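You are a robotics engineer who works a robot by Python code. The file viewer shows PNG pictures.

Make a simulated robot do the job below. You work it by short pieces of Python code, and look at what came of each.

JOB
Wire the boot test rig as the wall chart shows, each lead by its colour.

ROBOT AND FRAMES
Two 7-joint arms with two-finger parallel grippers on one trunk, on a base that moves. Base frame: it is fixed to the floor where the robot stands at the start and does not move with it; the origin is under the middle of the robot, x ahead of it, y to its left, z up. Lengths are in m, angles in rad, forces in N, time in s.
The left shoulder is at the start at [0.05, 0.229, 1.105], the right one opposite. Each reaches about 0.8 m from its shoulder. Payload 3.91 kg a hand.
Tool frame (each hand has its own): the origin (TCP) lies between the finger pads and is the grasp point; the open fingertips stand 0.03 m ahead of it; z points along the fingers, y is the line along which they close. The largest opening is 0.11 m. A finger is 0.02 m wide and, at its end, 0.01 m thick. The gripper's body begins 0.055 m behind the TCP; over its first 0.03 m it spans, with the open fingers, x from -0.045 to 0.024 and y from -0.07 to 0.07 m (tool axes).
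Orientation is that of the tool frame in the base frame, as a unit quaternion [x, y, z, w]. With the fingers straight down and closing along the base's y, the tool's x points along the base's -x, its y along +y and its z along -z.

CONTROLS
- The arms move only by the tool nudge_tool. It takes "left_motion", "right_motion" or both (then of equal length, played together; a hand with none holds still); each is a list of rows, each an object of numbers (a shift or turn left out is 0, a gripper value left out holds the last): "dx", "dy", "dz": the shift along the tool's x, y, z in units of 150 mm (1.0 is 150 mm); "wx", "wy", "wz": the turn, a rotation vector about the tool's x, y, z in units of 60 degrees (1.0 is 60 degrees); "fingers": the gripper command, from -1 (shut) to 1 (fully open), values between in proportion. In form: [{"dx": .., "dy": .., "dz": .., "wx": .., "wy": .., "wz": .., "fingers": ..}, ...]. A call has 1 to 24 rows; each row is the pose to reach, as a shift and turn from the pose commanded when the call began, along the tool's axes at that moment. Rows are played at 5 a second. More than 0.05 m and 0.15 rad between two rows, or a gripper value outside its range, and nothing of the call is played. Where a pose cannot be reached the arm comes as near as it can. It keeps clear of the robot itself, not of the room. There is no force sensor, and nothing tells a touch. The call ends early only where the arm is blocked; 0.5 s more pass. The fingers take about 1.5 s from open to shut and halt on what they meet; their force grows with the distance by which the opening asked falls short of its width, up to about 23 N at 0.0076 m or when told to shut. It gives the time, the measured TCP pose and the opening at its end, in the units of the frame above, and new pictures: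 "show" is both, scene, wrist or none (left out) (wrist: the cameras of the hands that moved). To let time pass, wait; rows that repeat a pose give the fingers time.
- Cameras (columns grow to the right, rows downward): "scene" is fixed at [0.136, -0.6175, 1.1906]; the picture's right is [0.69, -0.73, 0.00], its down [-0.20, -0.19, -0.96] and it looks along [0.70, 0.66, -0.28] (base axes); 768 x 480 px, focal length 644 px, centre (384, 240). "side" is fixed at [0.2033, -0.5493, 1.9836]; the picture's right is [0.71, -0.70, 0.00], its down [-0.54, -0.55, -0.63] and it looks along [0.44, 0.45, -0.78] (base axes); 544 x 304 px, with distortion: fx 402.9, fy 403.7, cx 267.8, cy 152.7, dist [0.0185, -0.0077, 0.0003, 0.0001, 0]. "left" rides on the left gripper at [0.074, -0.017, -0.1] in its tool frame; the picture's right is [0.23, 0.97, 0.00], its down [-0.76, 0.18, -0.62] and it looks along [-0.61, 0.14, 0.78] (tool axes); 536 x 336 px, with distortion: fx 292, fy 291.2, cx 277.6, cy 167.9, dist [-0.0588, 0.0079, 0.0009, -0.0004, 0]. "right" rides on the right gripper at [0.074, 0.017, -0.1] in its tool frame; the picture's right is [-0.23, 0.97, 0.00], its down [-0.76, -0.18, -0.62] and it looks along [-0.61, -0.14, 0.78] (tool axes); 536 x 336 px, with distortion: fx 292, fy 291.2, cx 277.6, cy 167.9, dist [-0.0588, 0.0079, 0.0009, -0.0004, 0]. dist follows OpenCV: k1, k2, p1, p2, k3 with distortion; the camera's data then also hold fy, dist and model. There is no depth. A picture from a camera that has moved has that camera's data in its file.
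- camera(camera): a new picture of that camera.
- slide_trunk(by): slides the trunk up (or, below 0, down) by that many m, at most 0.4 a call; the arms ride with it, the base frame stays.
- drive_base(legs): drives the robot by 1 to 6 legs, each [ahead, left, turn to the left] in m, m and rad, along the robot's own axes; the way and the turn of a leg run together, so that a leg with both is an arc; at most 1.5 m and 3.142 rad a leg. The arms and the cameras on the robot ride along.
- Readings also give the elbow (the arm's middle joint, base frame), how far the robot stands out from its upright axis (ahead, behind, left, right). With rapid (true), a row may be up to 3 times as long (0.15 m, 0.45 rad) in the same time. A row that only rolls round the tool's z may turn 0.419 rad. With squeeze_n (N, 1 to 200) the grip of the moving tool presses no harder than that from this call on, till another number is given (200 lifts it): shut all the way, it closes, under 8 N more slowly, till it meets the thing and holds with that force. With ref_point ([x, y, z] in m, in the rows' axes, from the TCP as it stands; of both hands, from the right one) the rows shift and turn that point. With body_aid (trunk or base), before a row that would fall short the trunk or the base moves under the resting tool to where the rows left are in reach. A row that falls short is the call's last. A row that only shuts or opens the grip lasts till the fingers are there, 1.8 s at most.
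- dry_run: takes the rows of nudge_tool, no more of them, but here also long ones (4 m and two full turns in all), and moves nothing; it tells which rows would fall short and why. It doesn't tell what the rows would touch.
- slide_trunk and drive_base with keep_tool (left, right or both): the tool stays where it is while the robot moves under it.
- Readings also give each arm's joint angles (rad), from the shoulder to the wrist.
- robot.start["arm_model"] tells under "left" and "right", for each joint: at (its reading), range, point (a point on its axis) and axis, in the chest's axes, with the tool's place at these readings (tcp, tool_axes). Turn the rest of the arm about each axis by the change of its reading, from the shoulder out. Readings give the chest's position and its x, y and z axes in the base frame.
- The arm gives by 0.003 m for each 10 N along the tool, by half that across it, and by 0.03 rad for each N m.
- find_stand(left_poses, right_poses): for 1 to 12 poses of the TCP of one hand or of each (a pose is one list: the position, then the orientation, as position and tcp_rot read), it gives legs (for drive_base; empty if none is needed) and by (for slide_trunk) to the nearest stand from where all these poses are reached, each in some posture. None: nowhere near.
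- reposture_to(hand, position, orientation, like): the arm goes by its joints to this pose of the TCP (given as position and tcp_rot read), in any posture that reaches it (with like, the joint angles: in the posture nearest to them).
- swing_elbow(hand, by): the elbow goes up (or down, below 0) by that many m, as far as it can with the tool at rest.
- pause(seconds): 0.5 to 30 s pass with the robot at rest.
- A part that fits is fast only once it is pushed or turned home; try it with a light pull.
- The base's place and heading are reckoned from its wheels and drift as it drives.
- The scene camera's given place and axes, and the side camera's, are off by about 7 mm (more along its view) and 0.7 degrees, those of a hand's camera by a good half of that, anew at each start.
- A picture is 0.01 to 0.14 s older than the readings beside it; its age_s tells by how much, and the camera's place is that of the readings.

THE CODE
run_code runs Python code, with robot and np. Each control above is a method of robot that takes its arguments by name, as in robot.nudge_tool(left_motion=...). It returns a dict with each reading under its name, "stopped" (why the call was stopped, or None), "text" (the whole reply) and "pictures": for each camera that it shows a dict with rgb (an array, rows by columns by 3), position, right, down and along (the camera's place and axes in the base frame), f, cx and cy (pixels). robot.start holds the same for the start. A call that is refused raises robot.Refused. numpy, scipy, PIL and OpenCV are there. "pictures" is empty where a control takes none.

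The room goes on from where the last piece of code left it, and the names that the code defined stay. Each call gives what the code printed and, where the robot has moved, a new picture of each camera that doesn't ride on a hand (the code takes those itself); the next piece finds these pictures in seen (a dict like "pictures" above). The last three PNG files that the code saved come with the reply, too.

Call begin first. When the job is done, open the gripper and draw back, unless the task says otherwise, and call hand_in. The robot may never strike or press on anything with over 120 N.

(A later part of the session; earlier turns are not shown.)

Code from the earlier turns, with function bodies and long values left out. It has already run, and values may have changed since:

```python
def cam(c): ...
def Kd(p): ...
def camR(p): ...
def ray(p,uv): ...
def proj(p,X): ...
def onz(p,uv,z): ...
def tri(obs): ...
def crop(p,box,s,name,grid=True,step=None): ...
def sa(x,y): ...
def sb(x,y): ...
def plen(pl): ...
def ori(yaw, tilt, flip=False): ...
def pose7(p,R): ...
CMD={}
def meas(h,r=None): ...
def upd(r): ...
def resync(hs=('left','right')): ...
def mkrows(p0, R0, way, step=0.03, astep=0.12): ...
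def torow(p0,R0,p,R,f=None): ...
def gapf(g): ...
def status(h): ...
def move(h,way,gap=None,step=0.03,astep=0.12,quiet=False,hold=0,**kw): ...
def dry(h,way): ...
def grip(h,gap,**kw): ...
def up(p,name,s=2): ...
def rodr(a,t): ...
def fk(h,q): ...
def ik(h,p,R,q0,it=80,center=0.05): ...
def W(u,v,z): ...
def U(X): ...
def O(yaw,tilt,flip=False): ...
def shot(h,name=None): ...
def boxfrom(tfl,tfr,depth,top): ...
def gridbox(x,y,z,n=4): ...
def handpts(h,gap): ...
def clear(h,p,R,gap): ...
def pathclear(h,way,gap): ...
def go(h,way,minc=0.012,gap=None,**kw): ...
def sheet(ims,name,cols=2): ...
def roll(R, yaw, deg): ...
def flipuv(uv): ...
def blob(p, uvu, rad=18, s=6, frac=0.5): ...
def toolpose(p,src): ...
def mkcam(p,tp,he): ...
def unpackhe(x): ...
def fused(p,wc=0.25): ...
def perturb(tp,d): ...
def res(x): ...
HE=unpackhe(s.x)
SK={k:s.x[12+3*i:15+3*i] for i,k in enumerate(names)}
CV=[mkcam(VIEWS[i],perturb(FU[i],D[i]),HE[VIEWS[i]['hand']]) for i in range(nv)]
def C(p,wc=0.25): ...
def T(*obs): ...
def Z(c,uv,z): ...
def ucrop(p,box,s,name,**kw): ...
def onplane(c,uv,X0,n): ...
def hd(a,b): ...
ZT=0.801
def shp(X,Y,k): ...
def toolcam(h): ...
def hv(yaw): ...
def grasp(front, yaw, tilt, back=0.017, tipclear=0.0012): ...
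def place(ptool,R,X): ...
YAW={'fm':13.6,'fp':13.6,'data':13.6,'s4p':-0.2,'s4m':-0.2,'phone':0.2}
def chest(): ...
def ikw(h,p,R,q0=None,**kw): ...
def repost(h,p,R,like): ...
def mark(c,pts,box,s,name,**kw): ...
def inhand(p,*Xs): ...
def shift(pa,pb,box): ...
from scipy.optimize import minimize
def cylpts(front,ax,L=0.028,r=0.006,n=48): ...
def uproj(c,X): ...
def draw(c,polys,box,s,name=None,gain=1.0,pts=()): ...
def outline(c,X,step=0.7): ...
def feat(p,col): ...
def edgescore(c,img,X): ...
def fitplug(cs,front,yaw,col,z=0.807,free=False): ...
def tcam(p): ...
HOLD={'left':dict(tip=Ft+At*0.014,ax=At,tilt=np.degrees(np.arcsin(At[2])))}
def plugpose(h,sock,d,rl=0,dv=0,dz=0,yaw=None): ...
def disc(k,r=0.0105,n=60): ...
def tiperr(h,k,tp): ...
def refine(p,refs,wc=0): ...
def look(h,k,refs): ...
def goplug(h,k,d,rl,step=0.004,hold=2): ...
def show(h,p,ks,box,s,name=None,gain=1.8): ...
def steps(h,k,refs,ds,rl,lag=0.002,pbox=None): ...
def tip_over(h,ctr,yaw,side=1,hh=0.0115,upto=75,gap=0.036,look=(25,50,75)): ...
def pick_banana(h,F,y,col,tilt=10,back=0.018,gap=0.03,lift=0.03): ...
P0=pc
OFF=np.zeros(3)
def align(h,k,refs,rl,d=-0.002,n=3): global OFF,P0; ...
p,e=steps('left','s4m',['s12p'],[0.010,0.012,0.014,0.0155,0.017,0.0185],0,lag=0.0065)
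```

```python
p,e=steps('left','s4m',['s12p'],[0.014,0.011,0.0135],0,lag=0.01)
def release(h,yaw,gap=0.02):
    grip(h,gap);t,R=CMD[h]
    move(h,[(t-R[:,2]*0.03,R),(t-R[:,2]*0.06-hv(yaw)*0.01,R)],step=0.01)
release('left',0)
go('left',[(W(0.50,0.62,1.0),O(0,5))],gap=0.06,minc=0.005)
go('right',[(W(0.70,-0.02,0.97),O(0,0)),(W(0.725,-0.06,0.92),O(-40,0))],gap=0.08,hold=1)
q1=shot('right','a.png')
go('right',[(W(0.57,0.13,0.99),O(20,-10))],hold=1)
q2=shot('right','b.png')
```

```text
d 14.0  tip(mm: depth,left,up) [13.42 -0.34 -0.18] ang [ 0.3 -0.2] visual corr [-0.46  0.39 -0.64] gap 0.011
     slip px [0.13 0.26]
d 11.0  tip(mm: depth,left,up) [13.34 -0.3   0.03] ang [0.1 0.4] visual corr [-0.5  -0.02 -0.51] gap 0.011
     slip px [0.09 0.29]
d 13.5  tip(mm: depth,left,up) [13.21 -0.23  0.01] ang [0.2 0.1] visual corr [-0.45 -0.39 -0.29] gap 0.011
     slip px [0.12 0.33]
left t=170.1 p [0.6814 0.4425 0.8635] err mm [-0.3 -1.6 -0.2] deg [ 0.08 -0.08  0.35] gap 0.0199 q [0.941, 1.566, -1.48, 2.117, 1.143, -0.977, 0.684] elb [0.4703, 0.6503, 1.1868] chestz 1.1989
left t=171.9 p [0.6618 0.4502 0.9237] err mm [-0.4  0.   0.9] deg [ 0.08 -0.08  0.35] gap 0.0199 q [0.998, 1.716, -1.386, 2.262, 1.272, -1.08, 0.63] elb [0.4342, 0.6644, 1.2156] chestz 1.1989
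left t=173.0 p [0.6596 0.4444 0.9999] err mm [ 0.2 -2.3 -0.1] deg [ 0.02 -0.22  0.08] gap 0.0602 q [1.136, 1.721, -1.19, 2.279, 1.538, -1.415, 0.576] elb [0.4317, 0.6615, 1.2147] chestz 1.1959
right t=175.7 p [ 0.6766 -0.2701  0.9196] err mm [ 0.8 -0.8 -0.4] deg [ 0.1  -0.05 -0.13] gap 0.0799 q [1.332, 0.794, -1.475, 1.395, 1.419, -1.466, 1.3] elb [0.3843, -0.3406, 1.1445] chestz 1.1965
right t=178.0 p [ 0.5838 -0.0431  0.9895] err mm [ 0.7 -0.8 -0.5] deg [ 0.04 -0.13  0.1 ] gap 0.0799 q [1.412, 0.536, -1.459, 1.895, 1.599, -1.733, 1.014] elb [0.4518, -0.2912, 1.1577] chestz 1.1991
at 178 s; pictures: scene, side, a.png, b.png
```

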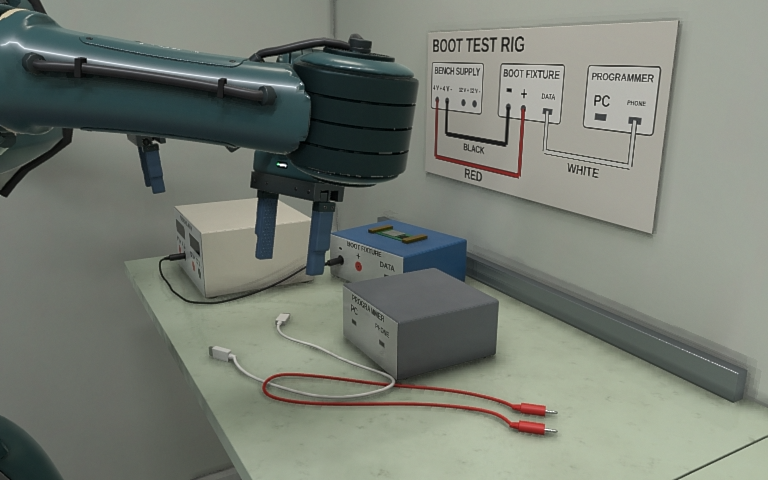

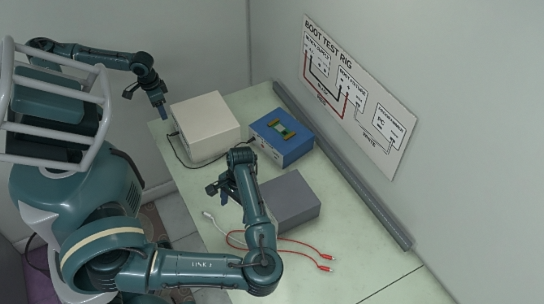

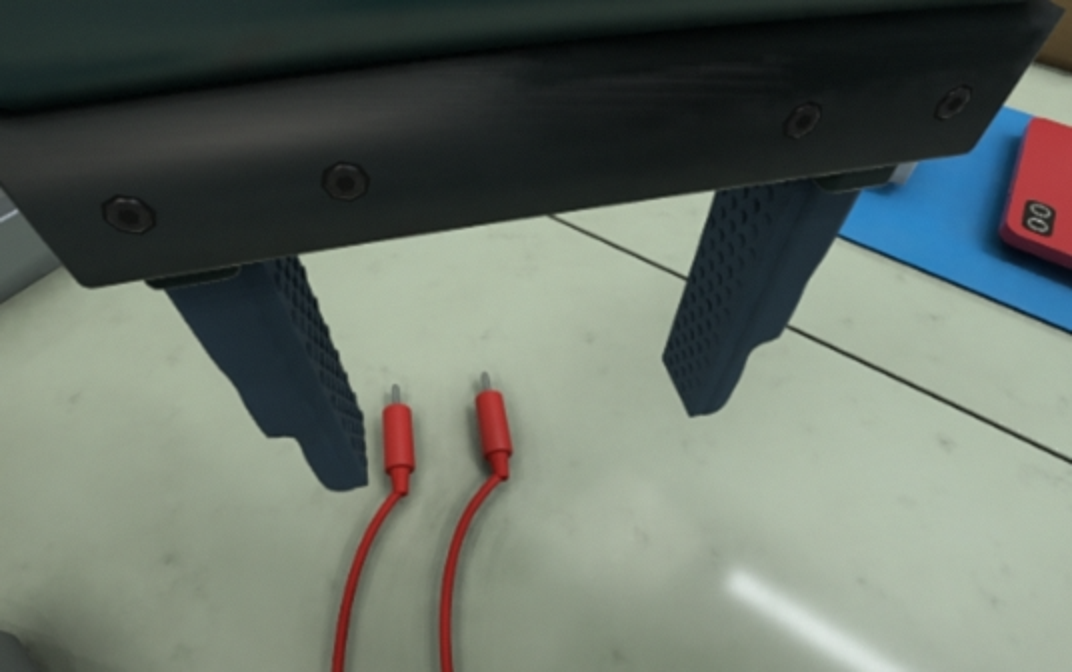

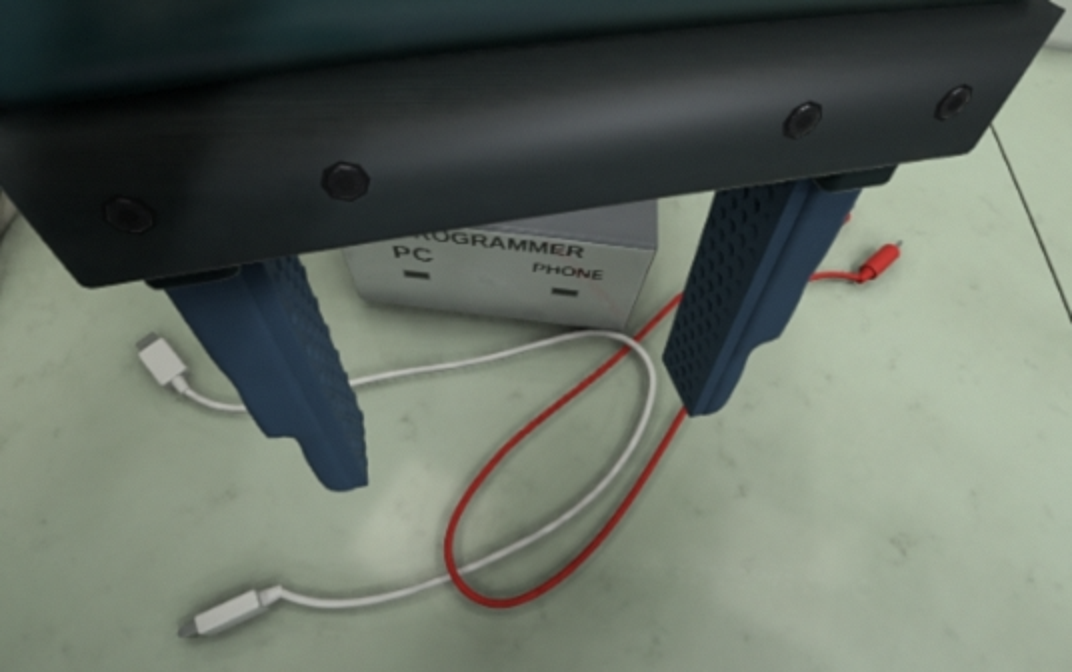

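```python
go('right',[(W(0.60,-0.10,1.02),O(0,0))])
go('left',[(W(0.56,0.45,1.02),O(10,0)),(W(0.62,0.34,0.95),O(20,0))],gap=0.07)
WV=[]
for u,v,z,R in [(0.63,0.33,0.88,O(-10,10)),(0.65,0.34,0.90,O(45,-15)),(0.635,0.335,0.885,O(85,10))]:
    if go('left',[(W(u,v,z),R)],hold=1): WV.append(shot('left'))
sheet([np.array(ucrop(q,(190,170,340,320),4.5,None,step=10)) for q in WV],'a.png',2)
```

```text
right t=180.0 p [ 0.5431 -0.2718  1.0211] err mm [-1.4 -0.7  1.1] deg [ 0.34 -0.05  0.2 ] gap 0.0799 q [1.492, 1.227, -1.421, 1.974, 1.58, -1.648, 0.744] elb [0.2681, -0.3864, 1.1835] chestz 1.1932
left t=182.9 p [0.6938 0.1443 0.9502] err mm [1.5 0.4 0.2] deg [ 0.23  0.01 -0.02] gap 0.07 q [1.246, 0.599, -1.332, 1.857, 1.325, -1.696, 1.557] elb [0.6513, 0.4408, 1.1075] chestz 1.1899
left t=184.3 p [0.6979 0.1309 0.88  ] err mm [-1.1 -0.5  0. ] deg [-0.04  0.09 -0.19] gap 0.07 q [1.159, 0.609, -1.471, 1.874, 1.056, -1.456, 1.087] elb [0.6461, 0.4416, 1.0813] chestz 1.1899
left t=186.5 p [0.7214 0.1345 0.9021] err mm [ 0.4 -0.6  2.1] deg [0.32 0.   0.09] gap 0.07 q [1.119, 0.564, -1.246, 1.564, 1.449, -1.599, 1.724] elb [0.6455, 0.4351, 1.0731] chestz 1.1868
left t=188.3 p [0.7053 0.1338 0.8853] err mm [ 0.1 -0.9  0.3] deg [ 0.17 -0.4  -0.04] gap 0.07 q [1.134, 0.457, -1.382, 1.696, 1.098, -1.761, 2.667] elb [0.6486, 0.4027, 1.0691] chestz 1.1875
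at 188 s; pictures: scene, side, a.png
```

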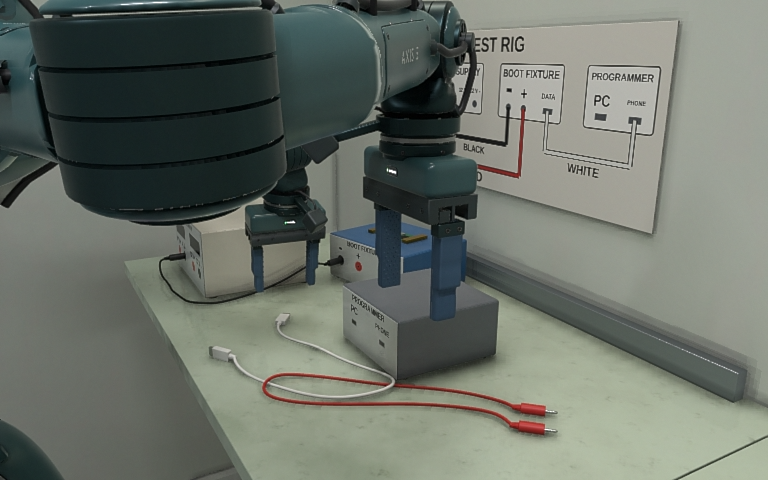

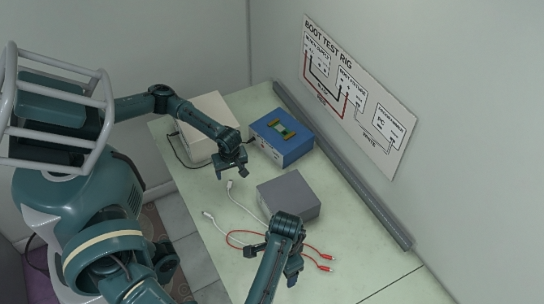

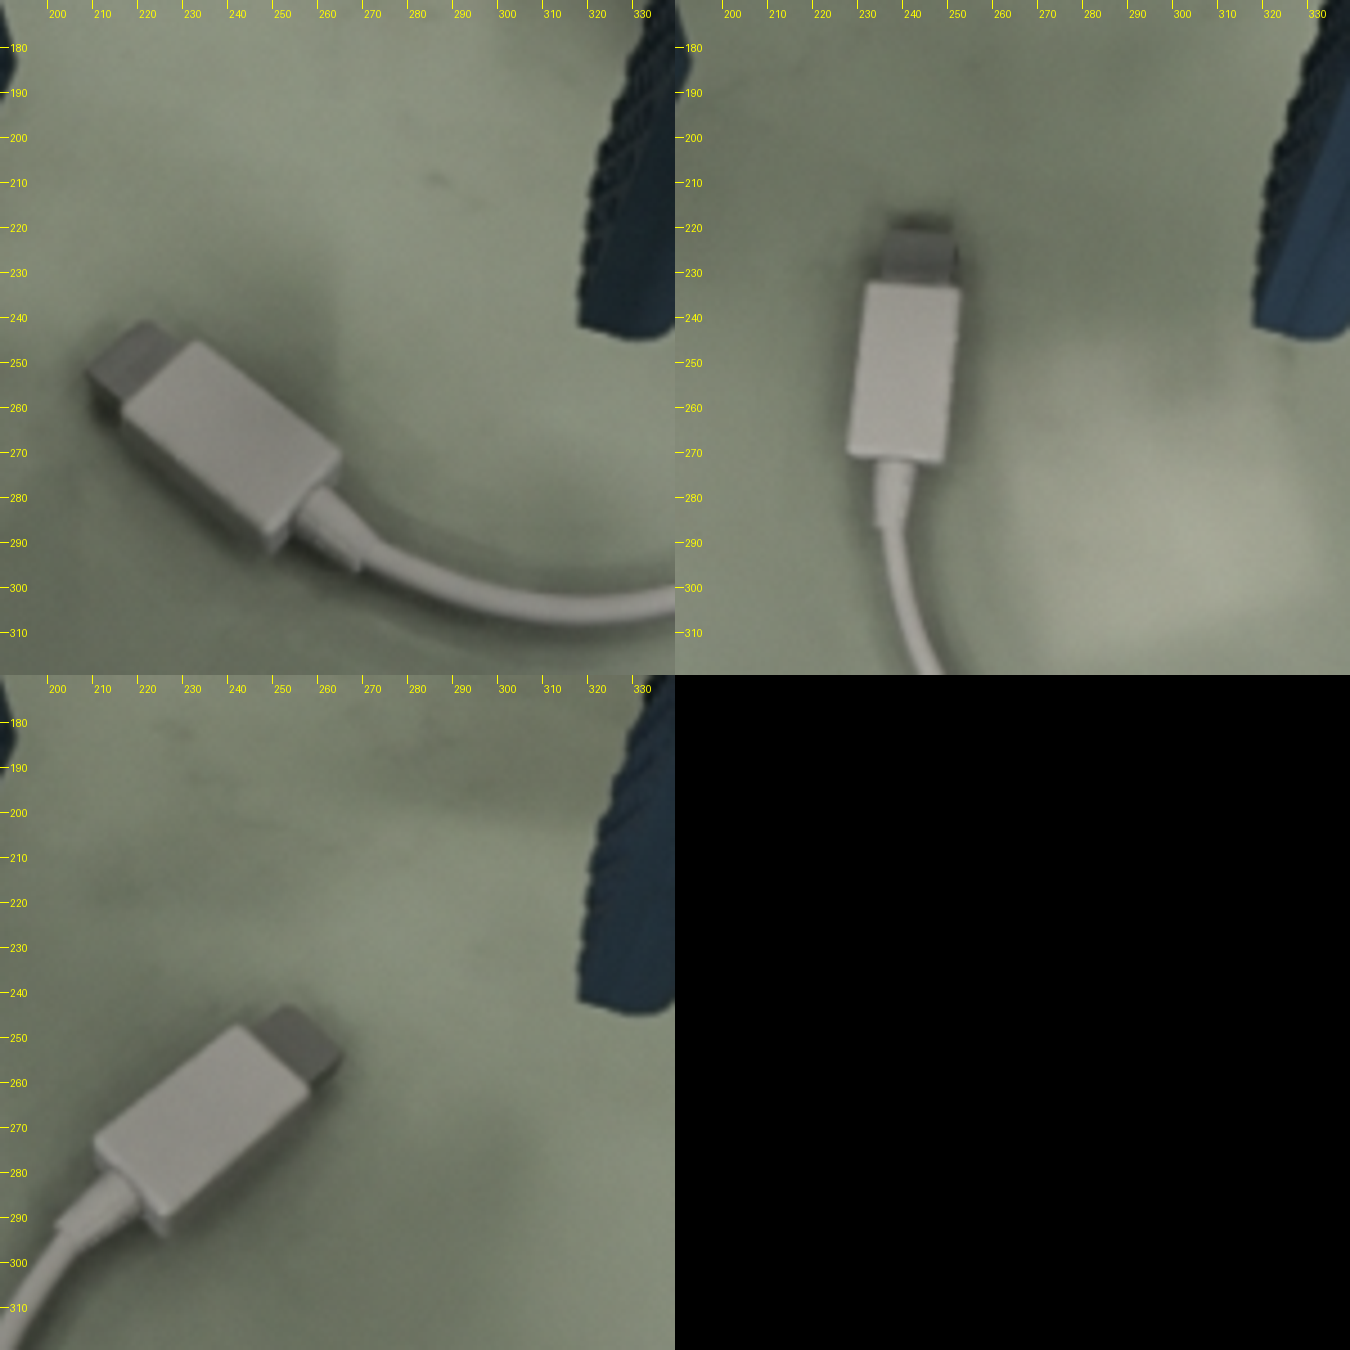

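```python
cw=[C(q) for q in WV]
def s2(X,Y): return (190+(X%675)/4.5-0.5,170+(Y%675)/4.5-0.5)
cor={'FL':[(122,411),(867,282),(238,1024)],'FR':[(197,340),(962,289),(310,1093)],'RR':[(341,455),(944,463),(162,1218)],'RL':[(270,533),(847,454),(94,1139)],'TL':[(88,370),(884,228),(288,1003)],'TR':[(148,318),(955,233),(343,1054)]}
Q={}
for k,v in cor.items(): print(k,end=' ');Q[k]=T(*[(c,s2(*uv)) for c,uv in zip(cw,v)])
f=(Q['FL']+Q['FR'])/2;r=(Q['RL']+Q['RR'])/2;tt=(Q['TL']+Q['TR'])/2;yw=hd(f,r)
print('yaw',yw,'len',np.linalg.norm(f-r),'wid',np.linalg.norm(Q['FL']-Q['FR']),np.linalg.norm(Q['RL']-Q['RR']),'tongue',(tt-f)@hv(yw),np.linalg.norm(Q['TL']-Q['TR']),(tt-f)[2])
def slot(k,w=0.013,hh=0.0055,n=14):
    a=hv(YAW[k]+90)*w/2;b=np.array([0,0,hh/2]);cs=[a+b,-a+b,-a-b,a-b,a+b]
    return SK[k]+np.vstack([np.linspace(cs[i],cs[i+1],n) for i in range(4)])
sheet([draw(CV[9],[slot('data')],(269,170,309,200),14,gain=1.6),draw(CV[13],[slot('phone')],(236,175,276,205),14,gain=1.6)],'a.png')
```

```text
FL [0.6299 0.3475 0.8088] 0.6
FR [0.6422 0.3383 0.8085] 1.0
RR [0.6256 0.3169 0.8085] 1.1
RL [0.6138 0.326  0.8091] 0.6
TL [0.6368 0.3536 0.8074] 0.5
TR [0.6461 0.3464 0.8073] 0.8
yaw 52.62831914181596 len 0.026958719362880648 wid 0.015318818227262348 0.014854808920202222 tongue 0.00893916798637654 0.011850709288813084 -0.0013070551173597345
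at 188 s; pictures: a.png
```

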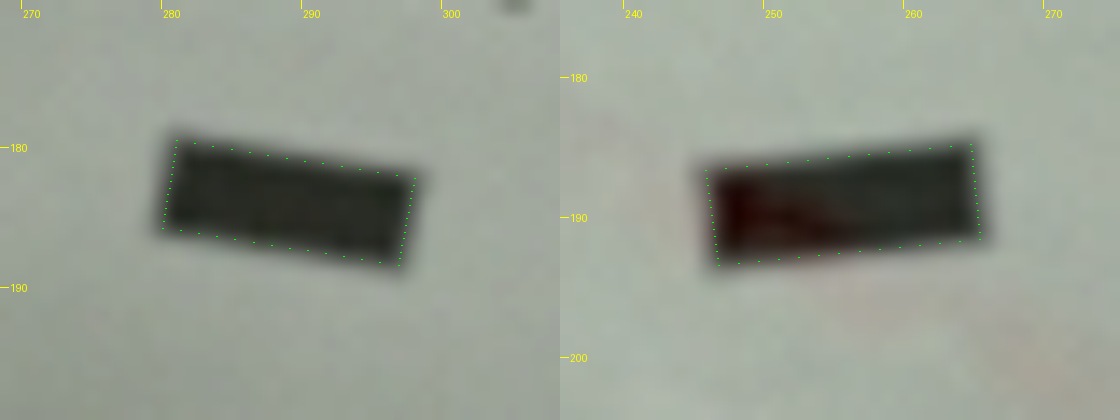

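```python
def boxpts(front,ax,lat,L=0.027,w=0.015,t=0.008,n=14):
    upv=np.cross(ax,lat);cs=[front-ax*l+lat*a*w/2+upv*b*t/2 for l in (0,L) for a,b in ((1,1),(-1,1),(-1,-1),(1,-1))]
    ed=[(0,1),(1,2),(2,3),(3,0),(4,5),(5,6),(6,7),(7,4),(0,4),(1,5),(2,6),(3,7)]
    return np.vstack([np.linspace(cs[i],cs[j],n) for i,j in ed])
def usbpts(front,ax,lat): return [boxpts(front,ax,lat),boxpts(front+ax*0.0095,ax,lat,0.0095,0.012,0.0047,8)]
def topface(F,y): return np.array([F+hv(y+90)*a*0.0075-hv(y)*l+np.array([0,0,0.004]) for a in (1,-1) for l in (0,0.027)])
def fitusb(c,front,yaw,z=0.805):
    img=feat(c,'white')
    def mk(x): return np.array([front[0]+x[0]*1e-3,front[1]+x[1]*1e-3,z]),yaw+x[2]*2
    def f(x): return -edgescore(c,img,topface(*mk(x)))
    best=min((minimize(f,x0,method='Nelder-Mead',options=dict(initial_simplex=np.vstack([x0,x0+np.eye(3)*0.7]),xatol=0.02,fatol=0.01)) for x0 in np.array([[0,0,0],[1.5,0,0],[-1.5,0,0],[0,1.5,0],[0,-1.5,0.]])),key=lambda r:r.fun)
    return mk(best.x)+(-best.fun,)
def pick_usb(h,F,y,tilt=6,back=0.017,gap=0.034,lift=0.03):
    def gpose(F,y): 
        F=np.array(F);F[2]=0.807;return grasp(F,y,tilt,back=back,tipclear=0.001)
    gp,gR=gpose(F,y)
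    if not go(h,[(gp+[0,0,0.05],gR),(gp+[0,0,0.015],gR)],gap=gap,hold=1,minc=0.006,step=0.02): return None
    p=shot(h);F,y,sc=fitusb(C(p,0),F,y);print('refit',U(F),y,sc)
    err=fused(p,0)[0]-CMD[h][0]
    gp,gR=gpose(F,y);gp=gp-err
    move(h,[(gp,gR)],step=0.005,hold=1,quiet=True);prev=shot(h);still=0
    for k in range(5):
        gp=gp-[0,0,0.001];move(h,[(gp,gR)],hold=1,quiet=True);p=shot(h)
        sh=shift(prev,p,(236,170,276,245));prev=p;z=fused(p,0)[0][2]
        low=z-0.029*np.cos(np.radians(tilt))-0.0095*np.sin(np.radians(tilt))-ZT
        print('  down',k,sh,'corner height mm %.1f'%(low*1000))
        if (sh[1]>-0.3 and low<0.0015) or low<-0.0008: break
    gp=gp+[0,0,0.0007];move(h,[(gp,gR)],quiet=True)
    pa=shot(h);t,R=fused(pa,0)
    zt=t[2]-0.029*np.cos(np.radians(tilt))-0.0095*np.sin(np.radians(tilt))
    F,y,sc=fitusb(C(pa,0),F,y,zt+0.004);Ft=R.T@(F-t);At=R.T@hv(y);print('table',zt,'in hand',Ft,At,sc)
    grip(h,0.0);upd(robot.pause(seconds=0.5));pb=shot(h)
    move(h,[(gp+[0,0,lift],gR)],step=0.008,hold=1);pc=shot(h)
    Ft[1]=-0.0002 if h=='left' else -0.0005;At[1]=0;At/=np.linalg.norm(At)
    HOLD[h]=dict(tip=Ft+At*0.0095,ax=At,tilt=np.degrees(np.arcsin(At[2])))
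    bx=(222,150,292,255)
    sheet([draw(C(pa,0),usbpts(F,hv(y),hv(y+90)),bx,8,gain=1.5),draw(tcam(pc),usbpts(Ft,At,np.array([0,1.,0])),bx,8,gain=1.5)],'a.png')
    return pa,pb,pc
F=f.copy();F[2]=0.805
pa,pb,pc=pick_usb('left',F,yw)
```

```text
left t=190.0 p [0.6922 0.1295 0.8488] err mm [-0.3 -0.9  0.9] deg [-0.11 -0.05  0.04] gap 0.034 q [1.115, 0.506, -1.484, 1.738, 1.066, -1.559, 2.149] elb [0.6454, 0.4161, 1.0652] chestz 1.1874
refit [0.6361 0.3429 0.805 ] 53.521556643729355 31.607646942138672
  down 0 [ 0.05 -0.74] corner height mm 1.0
  down 1 [-0.   -1.11] corner height mm -0.5
  down 2 [-0.12 -0.17] corner height mm -0.5
table 0.8004829746593857 in hand [-0.0166 -0.0003  0.0277] [-0.9944 -0.0065  0.1054] 26.903926849365234
left t=193.9 p [0.6926 0.1302 0.8297] err mm [ 0.3 -1.4  0.2] deg [-0.03 -0.05  0.02] gap 0.015 q [1.084, 0.499, -1.494, 1.709, 1.037, -1.531, 2.154] elb [0.6408, 0.4152, 1.0571] chestz 1.1874
left t=195.6 p [0.6934 0.1298 0.8601] err mm [ 1.1 -1.8  0.6] deg [-0.03 -0.05  0.02] gap 0.015 q [1.121, 0.511, -1.457, 1.759, 1.079, -1.593, 2.166] elb [0.6452, 0.4147, 1.0682] chestz 1.1874
at 196 s; pictures: scene, side, a.png
```

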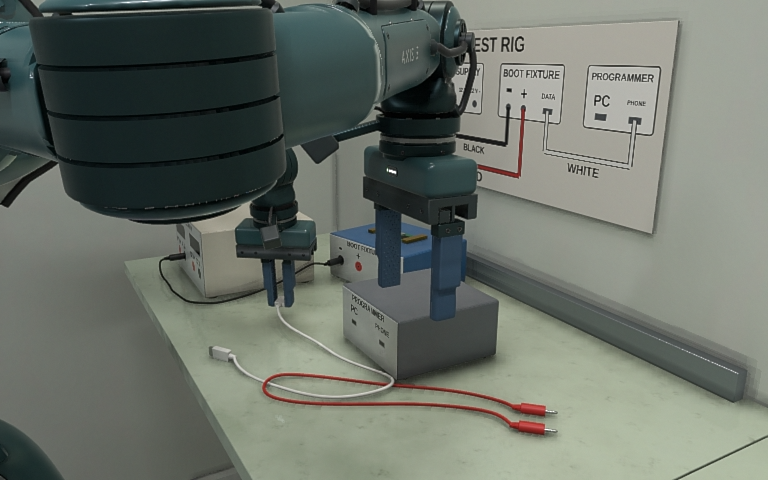

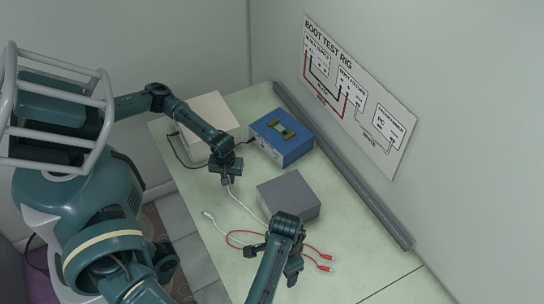

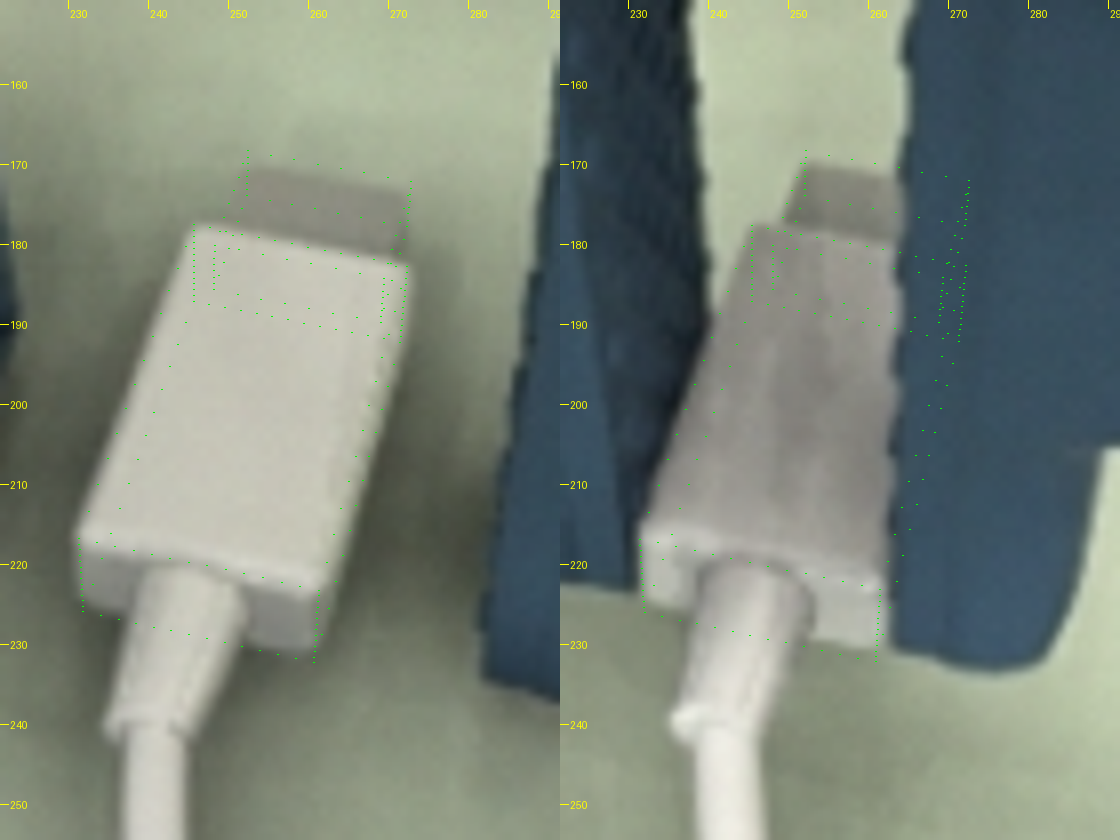

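```python
Ft=HOLD['left']['tip']-0.0095*HOLD['left']['ax'];TL=0.009;HOLD['left']['tip']=Ft+TL*HOLD['left']['ax']
OFF=np.zeros(3)
way=[plugpose('left','data',-0.10,0,0.015,0.01,yaw=25),plugpose('left','data',-0.03,0,0,0.003),plugpose('left','data',-0.008,0)]
print(pathclear('left',way,0.015),clear('left',*plugpose('left','data',0.009,0),0.025))
go('left',way,step=0.015,astep=0.1,hold=2,minc=0.006)
p,e=look('left','data',[]);PBOX=(234,208,260,240);print(shift(pc,p,PBOX))
def showu(h,p,k,ks,box,s,name=None,gain=1.5):
    t,R=p['tp'];H=HOLD[h]
    return draw(mkcam(p,p['tp'],HE[h]),[slot(k,0.0135,0.006)]+[disc(j,0.0088) for j in ks]+usbpts(t+R@(H['tip']-TL*H['ax']),R@H['ax'],R[:,1]),box,s,name,gain=gain)
showu('left',p,'data',['fp'],(110,110,320,250),6,'a.png');
```

```text
{'fing': (0.0236, 'fix'), 'body': (0.0355, 'prg'), 'cam': (0.061, 'prg')} {'fing': (0.0066, 'fix'), 'body': (0.0362, 'fix'), 'cam': (0.0621, 'prg')}
left t=198.8 p [0.8477 0.0901 0.8669] err mm [-0.1 -0.5  0.9] deg [-0.06 -0.03  0.18] gap 0.015 q [1.264, 0.267, -1.449, 1.012, 1.208, -1.386, 0.998] elb [0.6602, 0.3346, 1.0976] chestz 1.1875
  tip(mm: depth,left,up) [-7.75 -0.58  0.59] ang [0.2 0.1] visual corr [0. 0. 0.] gap 0.015
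[0.36 0.03]
at 199 s; pictures: scene, side, a.png
```

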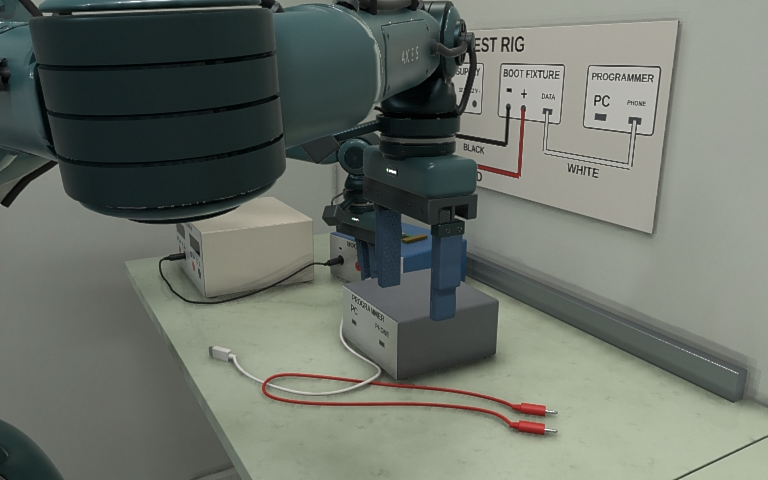

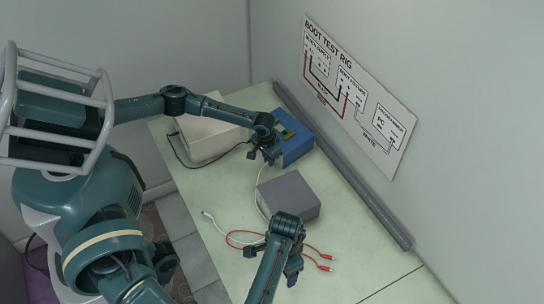

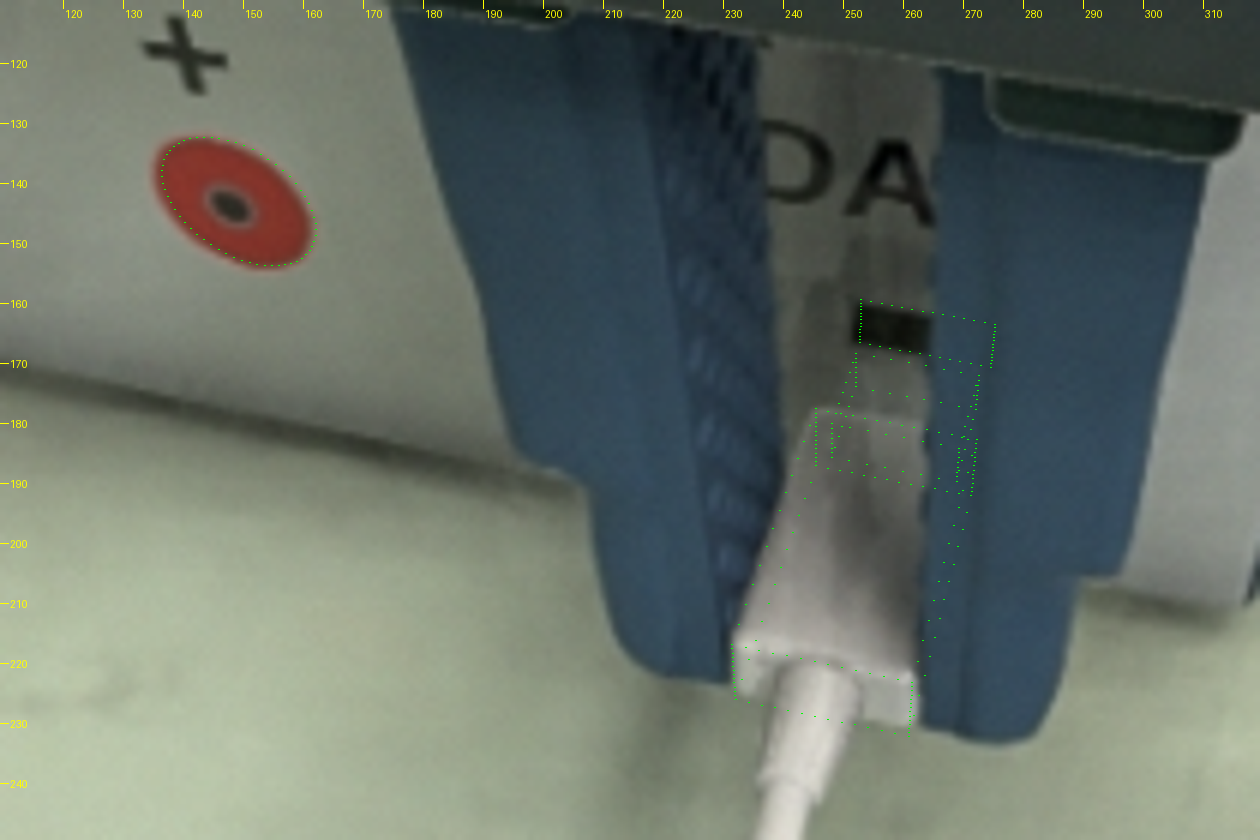

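```python
p,e=align('left','data',['fp'],0)
ia=showu('left',p,'data',['fp'],(228,145,288,240),8)
p,e=steps('left','data',['fp'],[0.0,0.0015,0.003,0.0045],0,lag=0.0025)
sheet([ia,showu('left',p,'data',['fp'],(228,145,288,240),8)],'a.png')
```

```text
tip(mm: depth,left,up) [-7.54 -1.01  0.46] ang [0.2 0.1] visual corr [ 0.31 -0.36 -0.12] gap 0.015
  tip(mm: depth,left,up) [-2.68 -0.36  0.48] ang [0.2 0.1] visual corr [0.09 0.12 0.19] gap 0.015
  tip(mm: depth,left,up) [-2.75 -0.36  0.46] ang [0.2 0.1] visual corr [0.11 0.13 0.22] gap 0.015
  tip(mm: depth,left,up) [-3.68  0.25  0.61] ang [0.2 0. ] visual corr [ 0.02 -0.34 -0.32] gap 0.015
d 0.0  tip(mm: depth,left,up) [-0.73  0.79  0.17] ang [0.2 0. ] visual corr [ 0.01 -0.    0.01] gap 0.015
     slip px [-0.03  0.02]
d 1.5  tip(mm: depth,left,up) [-0.29  0.48  0.56] ang [0.2 0. ] visual corr [-0.23 -0.18 -0.34] gap 0.015
     slip px [-0.02  0.  ]
d 3.0  tip(mm: depth,left,up) [-0.01  0.16  0.79] ang [ 0.1 -0.2] visual corr [0.31 0.15 0.37] gap 0.015
     slip px [-0.02 -0.  ]
halt
at 203 s; pictures: scene, side, a.png
```

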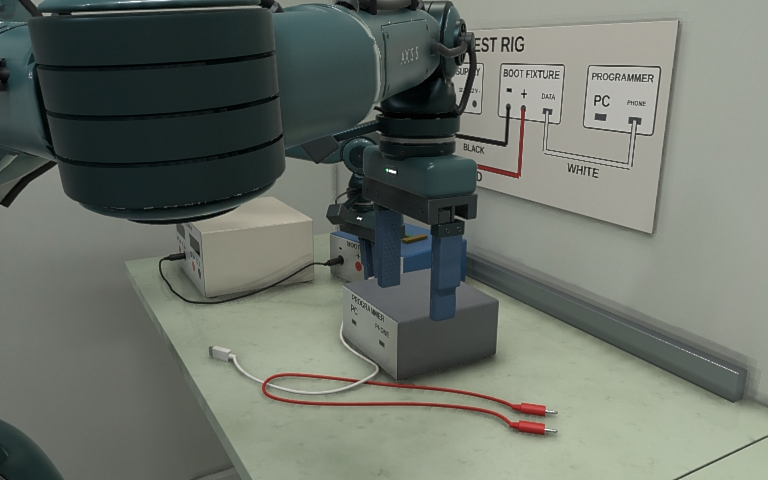

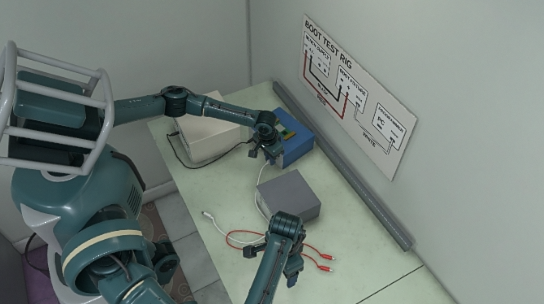

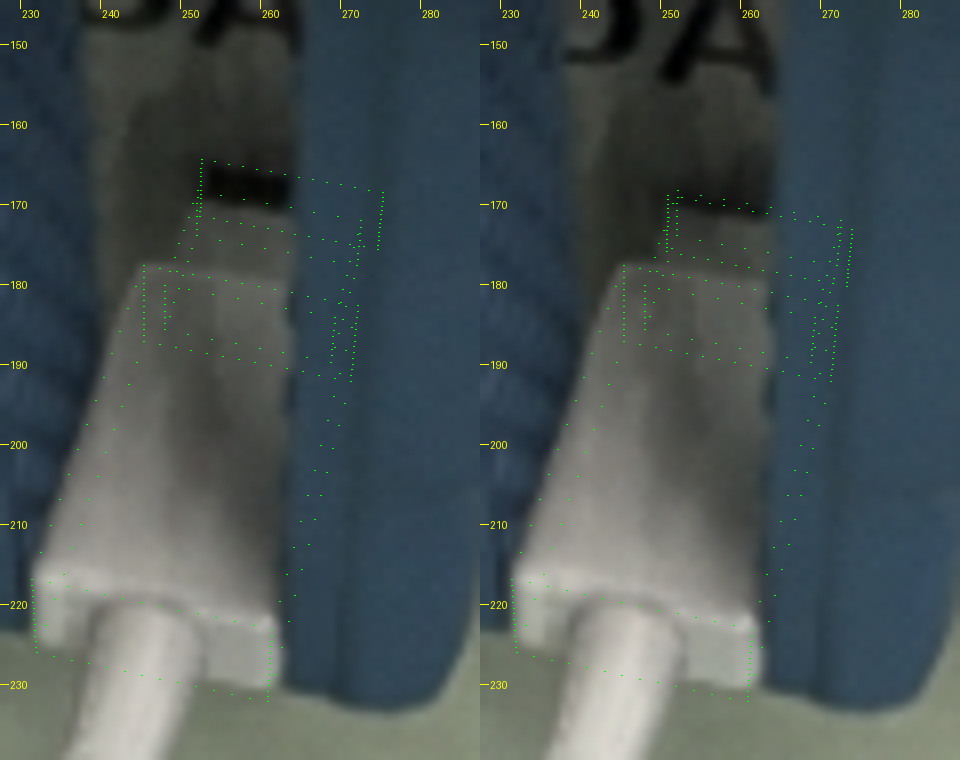

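```python
goplug('left','data',-0.003,0);OFF[2]-=0.0008;OFF[1]-=0.0003
goplug('left','data',-0.001,0);p,e=look('left','data',['fp'])
ia=showu('left',p,'data',['fp'],(228,145,288,240),8)
p,e=steps('left','data',['fp'],[0.001,0.0025,0.004,0.0055],0,lag=0.003)
sheet([ia,showu('left',p,'data',['fp'],(228,145,288,240),8)],'a.png')
```

```text
tip(mm: depth,left,up) [-0.74  1.12 -0.12] ang [0.2 0.1] visual corr [-0.27 -0.24 -0.44] gap 0.015
d 1.0  tip(mm: depth,left,up) [0.3  0.6  0.21] ang [ 0.3 -0. ] visual corr [-0.24  0.02 -0.16] gap 0.015
     slip px [-0.02 -0.02]
d 2.5  tip(mm: depth,left,up) [1.16 0.24 0.33] ang [ 0.3 -0.1] visual corr [-0.2  -0.31 -0.45] gap 0.015
     slip px [-0.01 -0.  ]
d 4.0  tip(mm: depth,left,up) [1.87 0.07 0.2 ] ang [ 0.3 -0.1] visual corr [-0.   -0.3  -0.29] gap 0.015
     slip px [-0.03 -0.03]
d 5.5  tip(mm: depth,left,up) [ 2.74  0.36 -0.18] ang [ 0.1 -0.2] visual corr [-0.69 -0.11 -0.59] gap 0.015
     slip px [-0.01  0.  ]
at 206 s; pictures: scene, side, a.png
```

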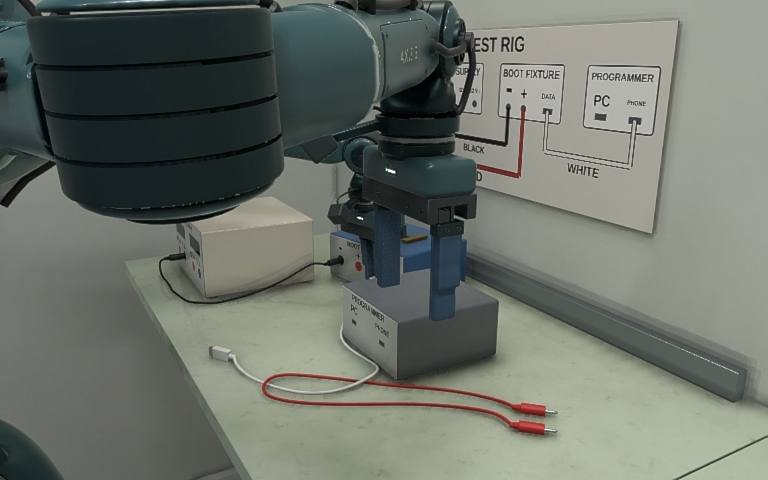

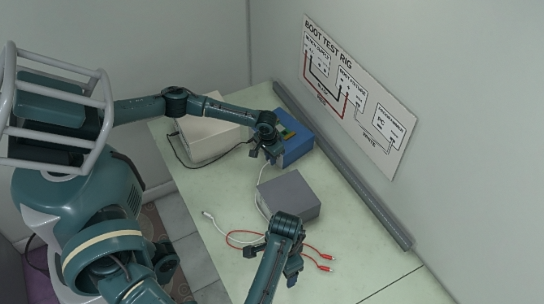

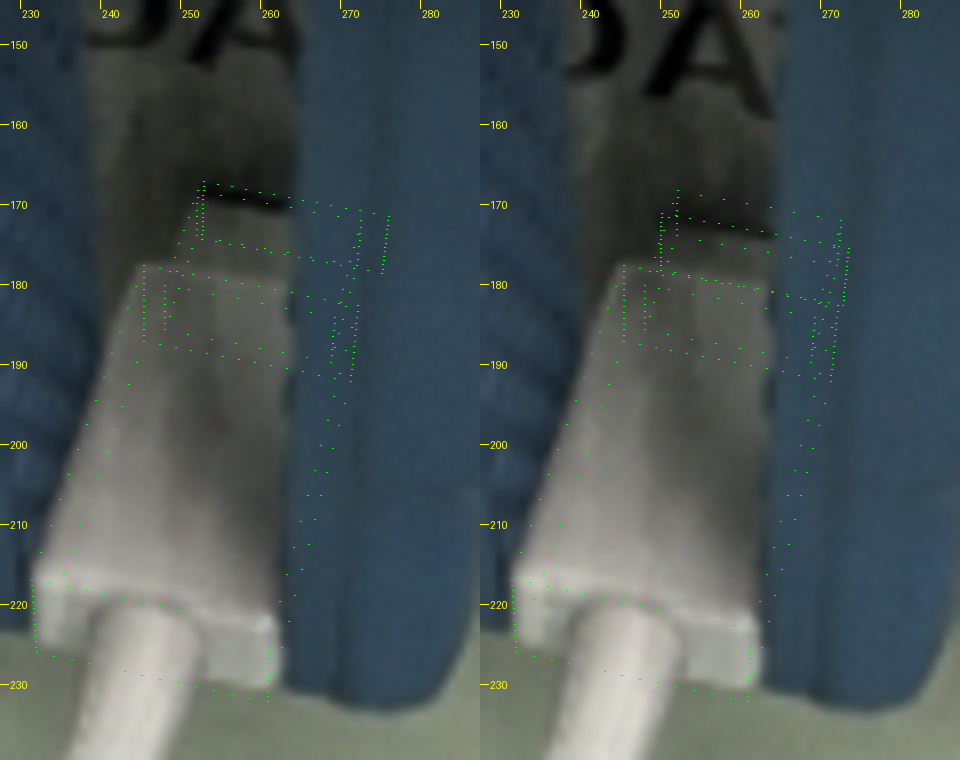

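```python
p,e=steps('left','data',['fp'],[0.007,0.0085,0.010,0.0115,0.013,0.0145],0,lag=0.0062)
showu('left',p,'data',['fp'],(110,110,320,250),6,'a.png');
```

```text
d 7.0  tip(mm: depth,left,up) [ 2.96 -0.22  0.22] ang [ 0.2 -0.4] visual corr [0.34 0.2  0.43] gap 0.015
     slip px [ 0.02 -0.02]
d 8.5  tip(mm: depth,left,up) [ 3.64 -0.38  0.31] ang [ 0.2 -0.5] visual corr [-0.35 -0.44 -0.66] gap 0.015
     slip px [ 0.05 -0.  ]
d 10.0  tip(mm: depth,left,up) [ 6.34 -0.2   0.27] ang [ 0.2 -0.4] visual corr [-0.2  -0.56 -0.68] gap 0.015
     slip px [ 0.03 -0.05]
d 11.5  tip(mm: depth,left,up) [ 7.25 -0.57  0.54] ang [ 0.1 -0.3] visual corr [-0.09  0.12  0.05] gap 0.015
     slip px [ 0.05 -0.1 ]
d 13.0  tip(mm: depth,left,up) [ 7.13 -0.97  0.93] ang [ 0.1 -0.6] visual corr [-0.28 -0.02 -0.2 ] gap 0.015
     slip px [ 0.03 -0.1 ]
d 14.5  tip(mm: depth,left,up) [ 7.15 -1.    0.95] ang [ 0.1 -0.7] visual corr [-0.3  -0.02 -0.22] gap 0.015
     slip px [ 0.05 -0.13]
halt
at 209 s; pictures: scene, side, a.png
```

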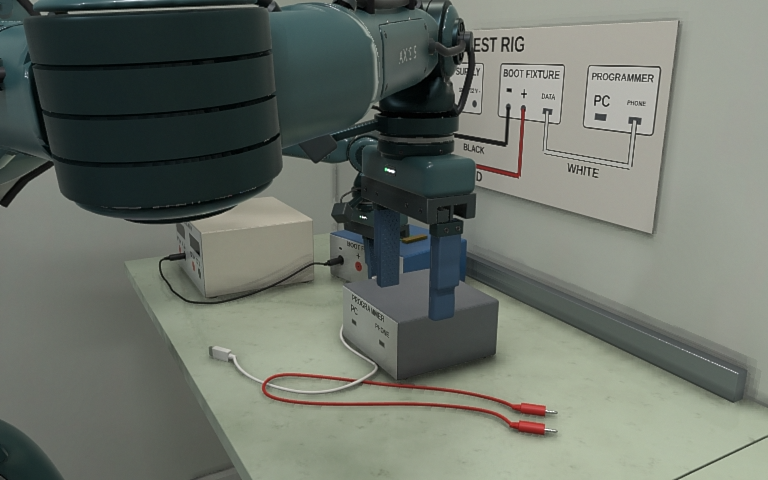

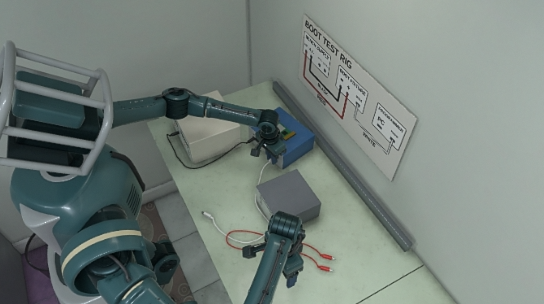

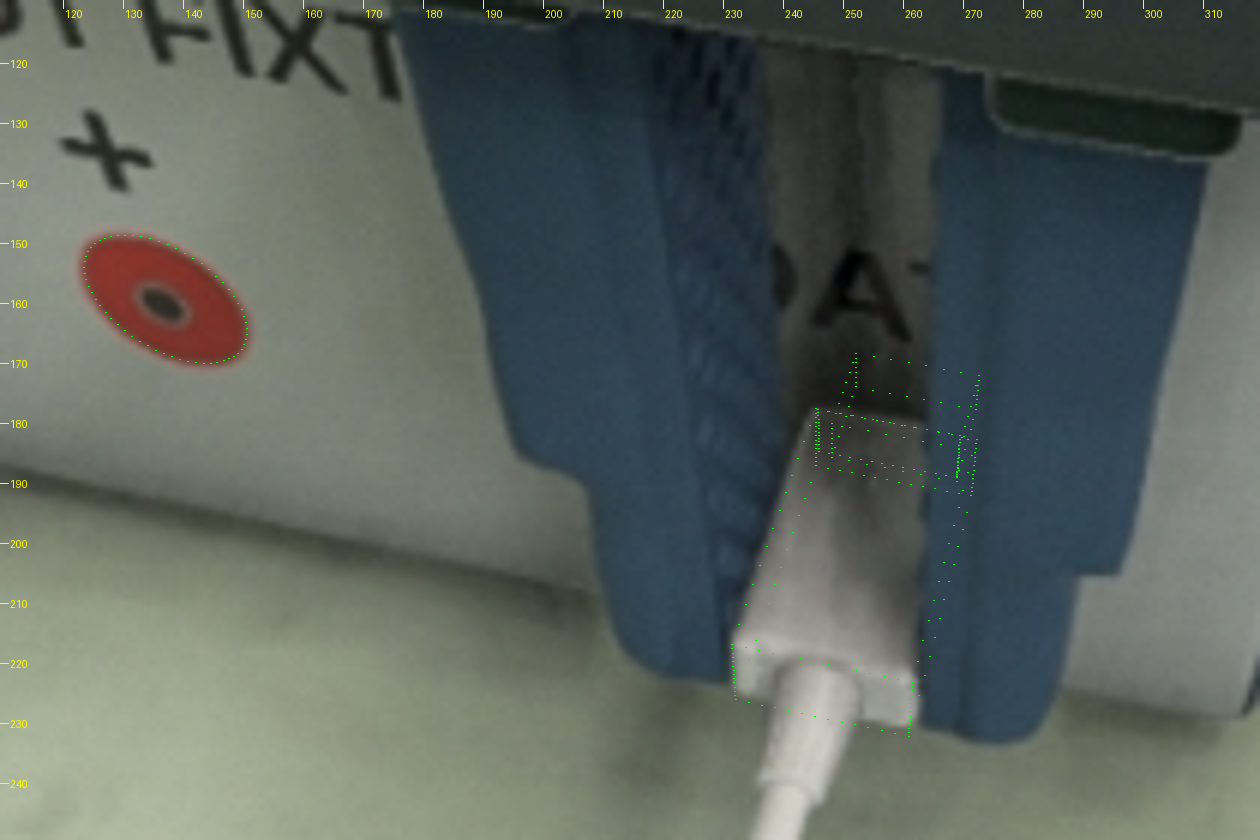

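```python
p,e=steps('left','data',['fp'],[0.010,0.0075,0.005,0.0078],0,lag=0.01)
release('left',13.6,gap=0.024)
go('left',[(W(0.74,0.35,0.97),O(13,0)),(W(0.785,0.375,0.95),O(-60,-5))],gap=0.07,minc=0.005,hold=1)
p=shot('left');up(p,'a.png')
```

```text
d 10.0  tip(mm: depth,left,up) [ 7.62 -0.53  0.36] ang [ 0.2 -0.3] visual corr [-0.27  0.05 -0.13] gap 0.015
     slip px [ 0.05 -0.1 ]
d 7.5  tip(mm: depth,left,up) [ 7.51 -0.62  0.6 ] ang [0.2 0.2] visual corr [0.04 0.21 0.24] gap 0.015
     slip px [ 0.04 -0.08]
d 5.0  tip(mm: depth,left,up) [ 7.44 -0.63  0.63] ang [0.1 0.6] visual corr [-0.31  0.4   0.18] gap 0.015
     slip px [ 0.05 -0.05]
d 7.8  tip(mm: depth,left,up) [ 7.42 -0.62  0.58] ang [0.1 0.4] visual corr [-0.33 -0.04 -0.27] gap 0.015
     slip px [ 0.05 -0.03]
left t=213.1 p [0.8629 0.0899 0.8648] err mm [-0.3 -1.   0.6] deg [ 0.06 -0.15  0.07] gap 0.0238 q [1.286, 0.227, -1.475, 0.901, 1.246, -1.36, 0.932] elb [0.6617, 0.3218, 1.1051] chestz 1.1888
left t=215.0 p [0.8484 0.0919 0.9238] err mm [ 1.5  0.1 -0.1] deg [ 0.06 -0.15  0.07] gap 0.0238 q [1.356, 0.304, -1.431, 1.098, 1.262, -1.489, 1.026] elb [0.6691, 0.3475, 1.1266] chestz 1.1888
left t=218.3 p [0.8609 0.1283 0.9499] err mm [ 0.6 -0.8 -0.1] deg [-0.34 -0.04  0.09] gap 0.0705 q [1.449, 0.297, -1.484, 0.946, 1.414, -1.62, -0.401] elb [0.6718, 0.3428, 1.1528] chestz 1.1862
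at 218 s; pictures: scene, side, a.png
```

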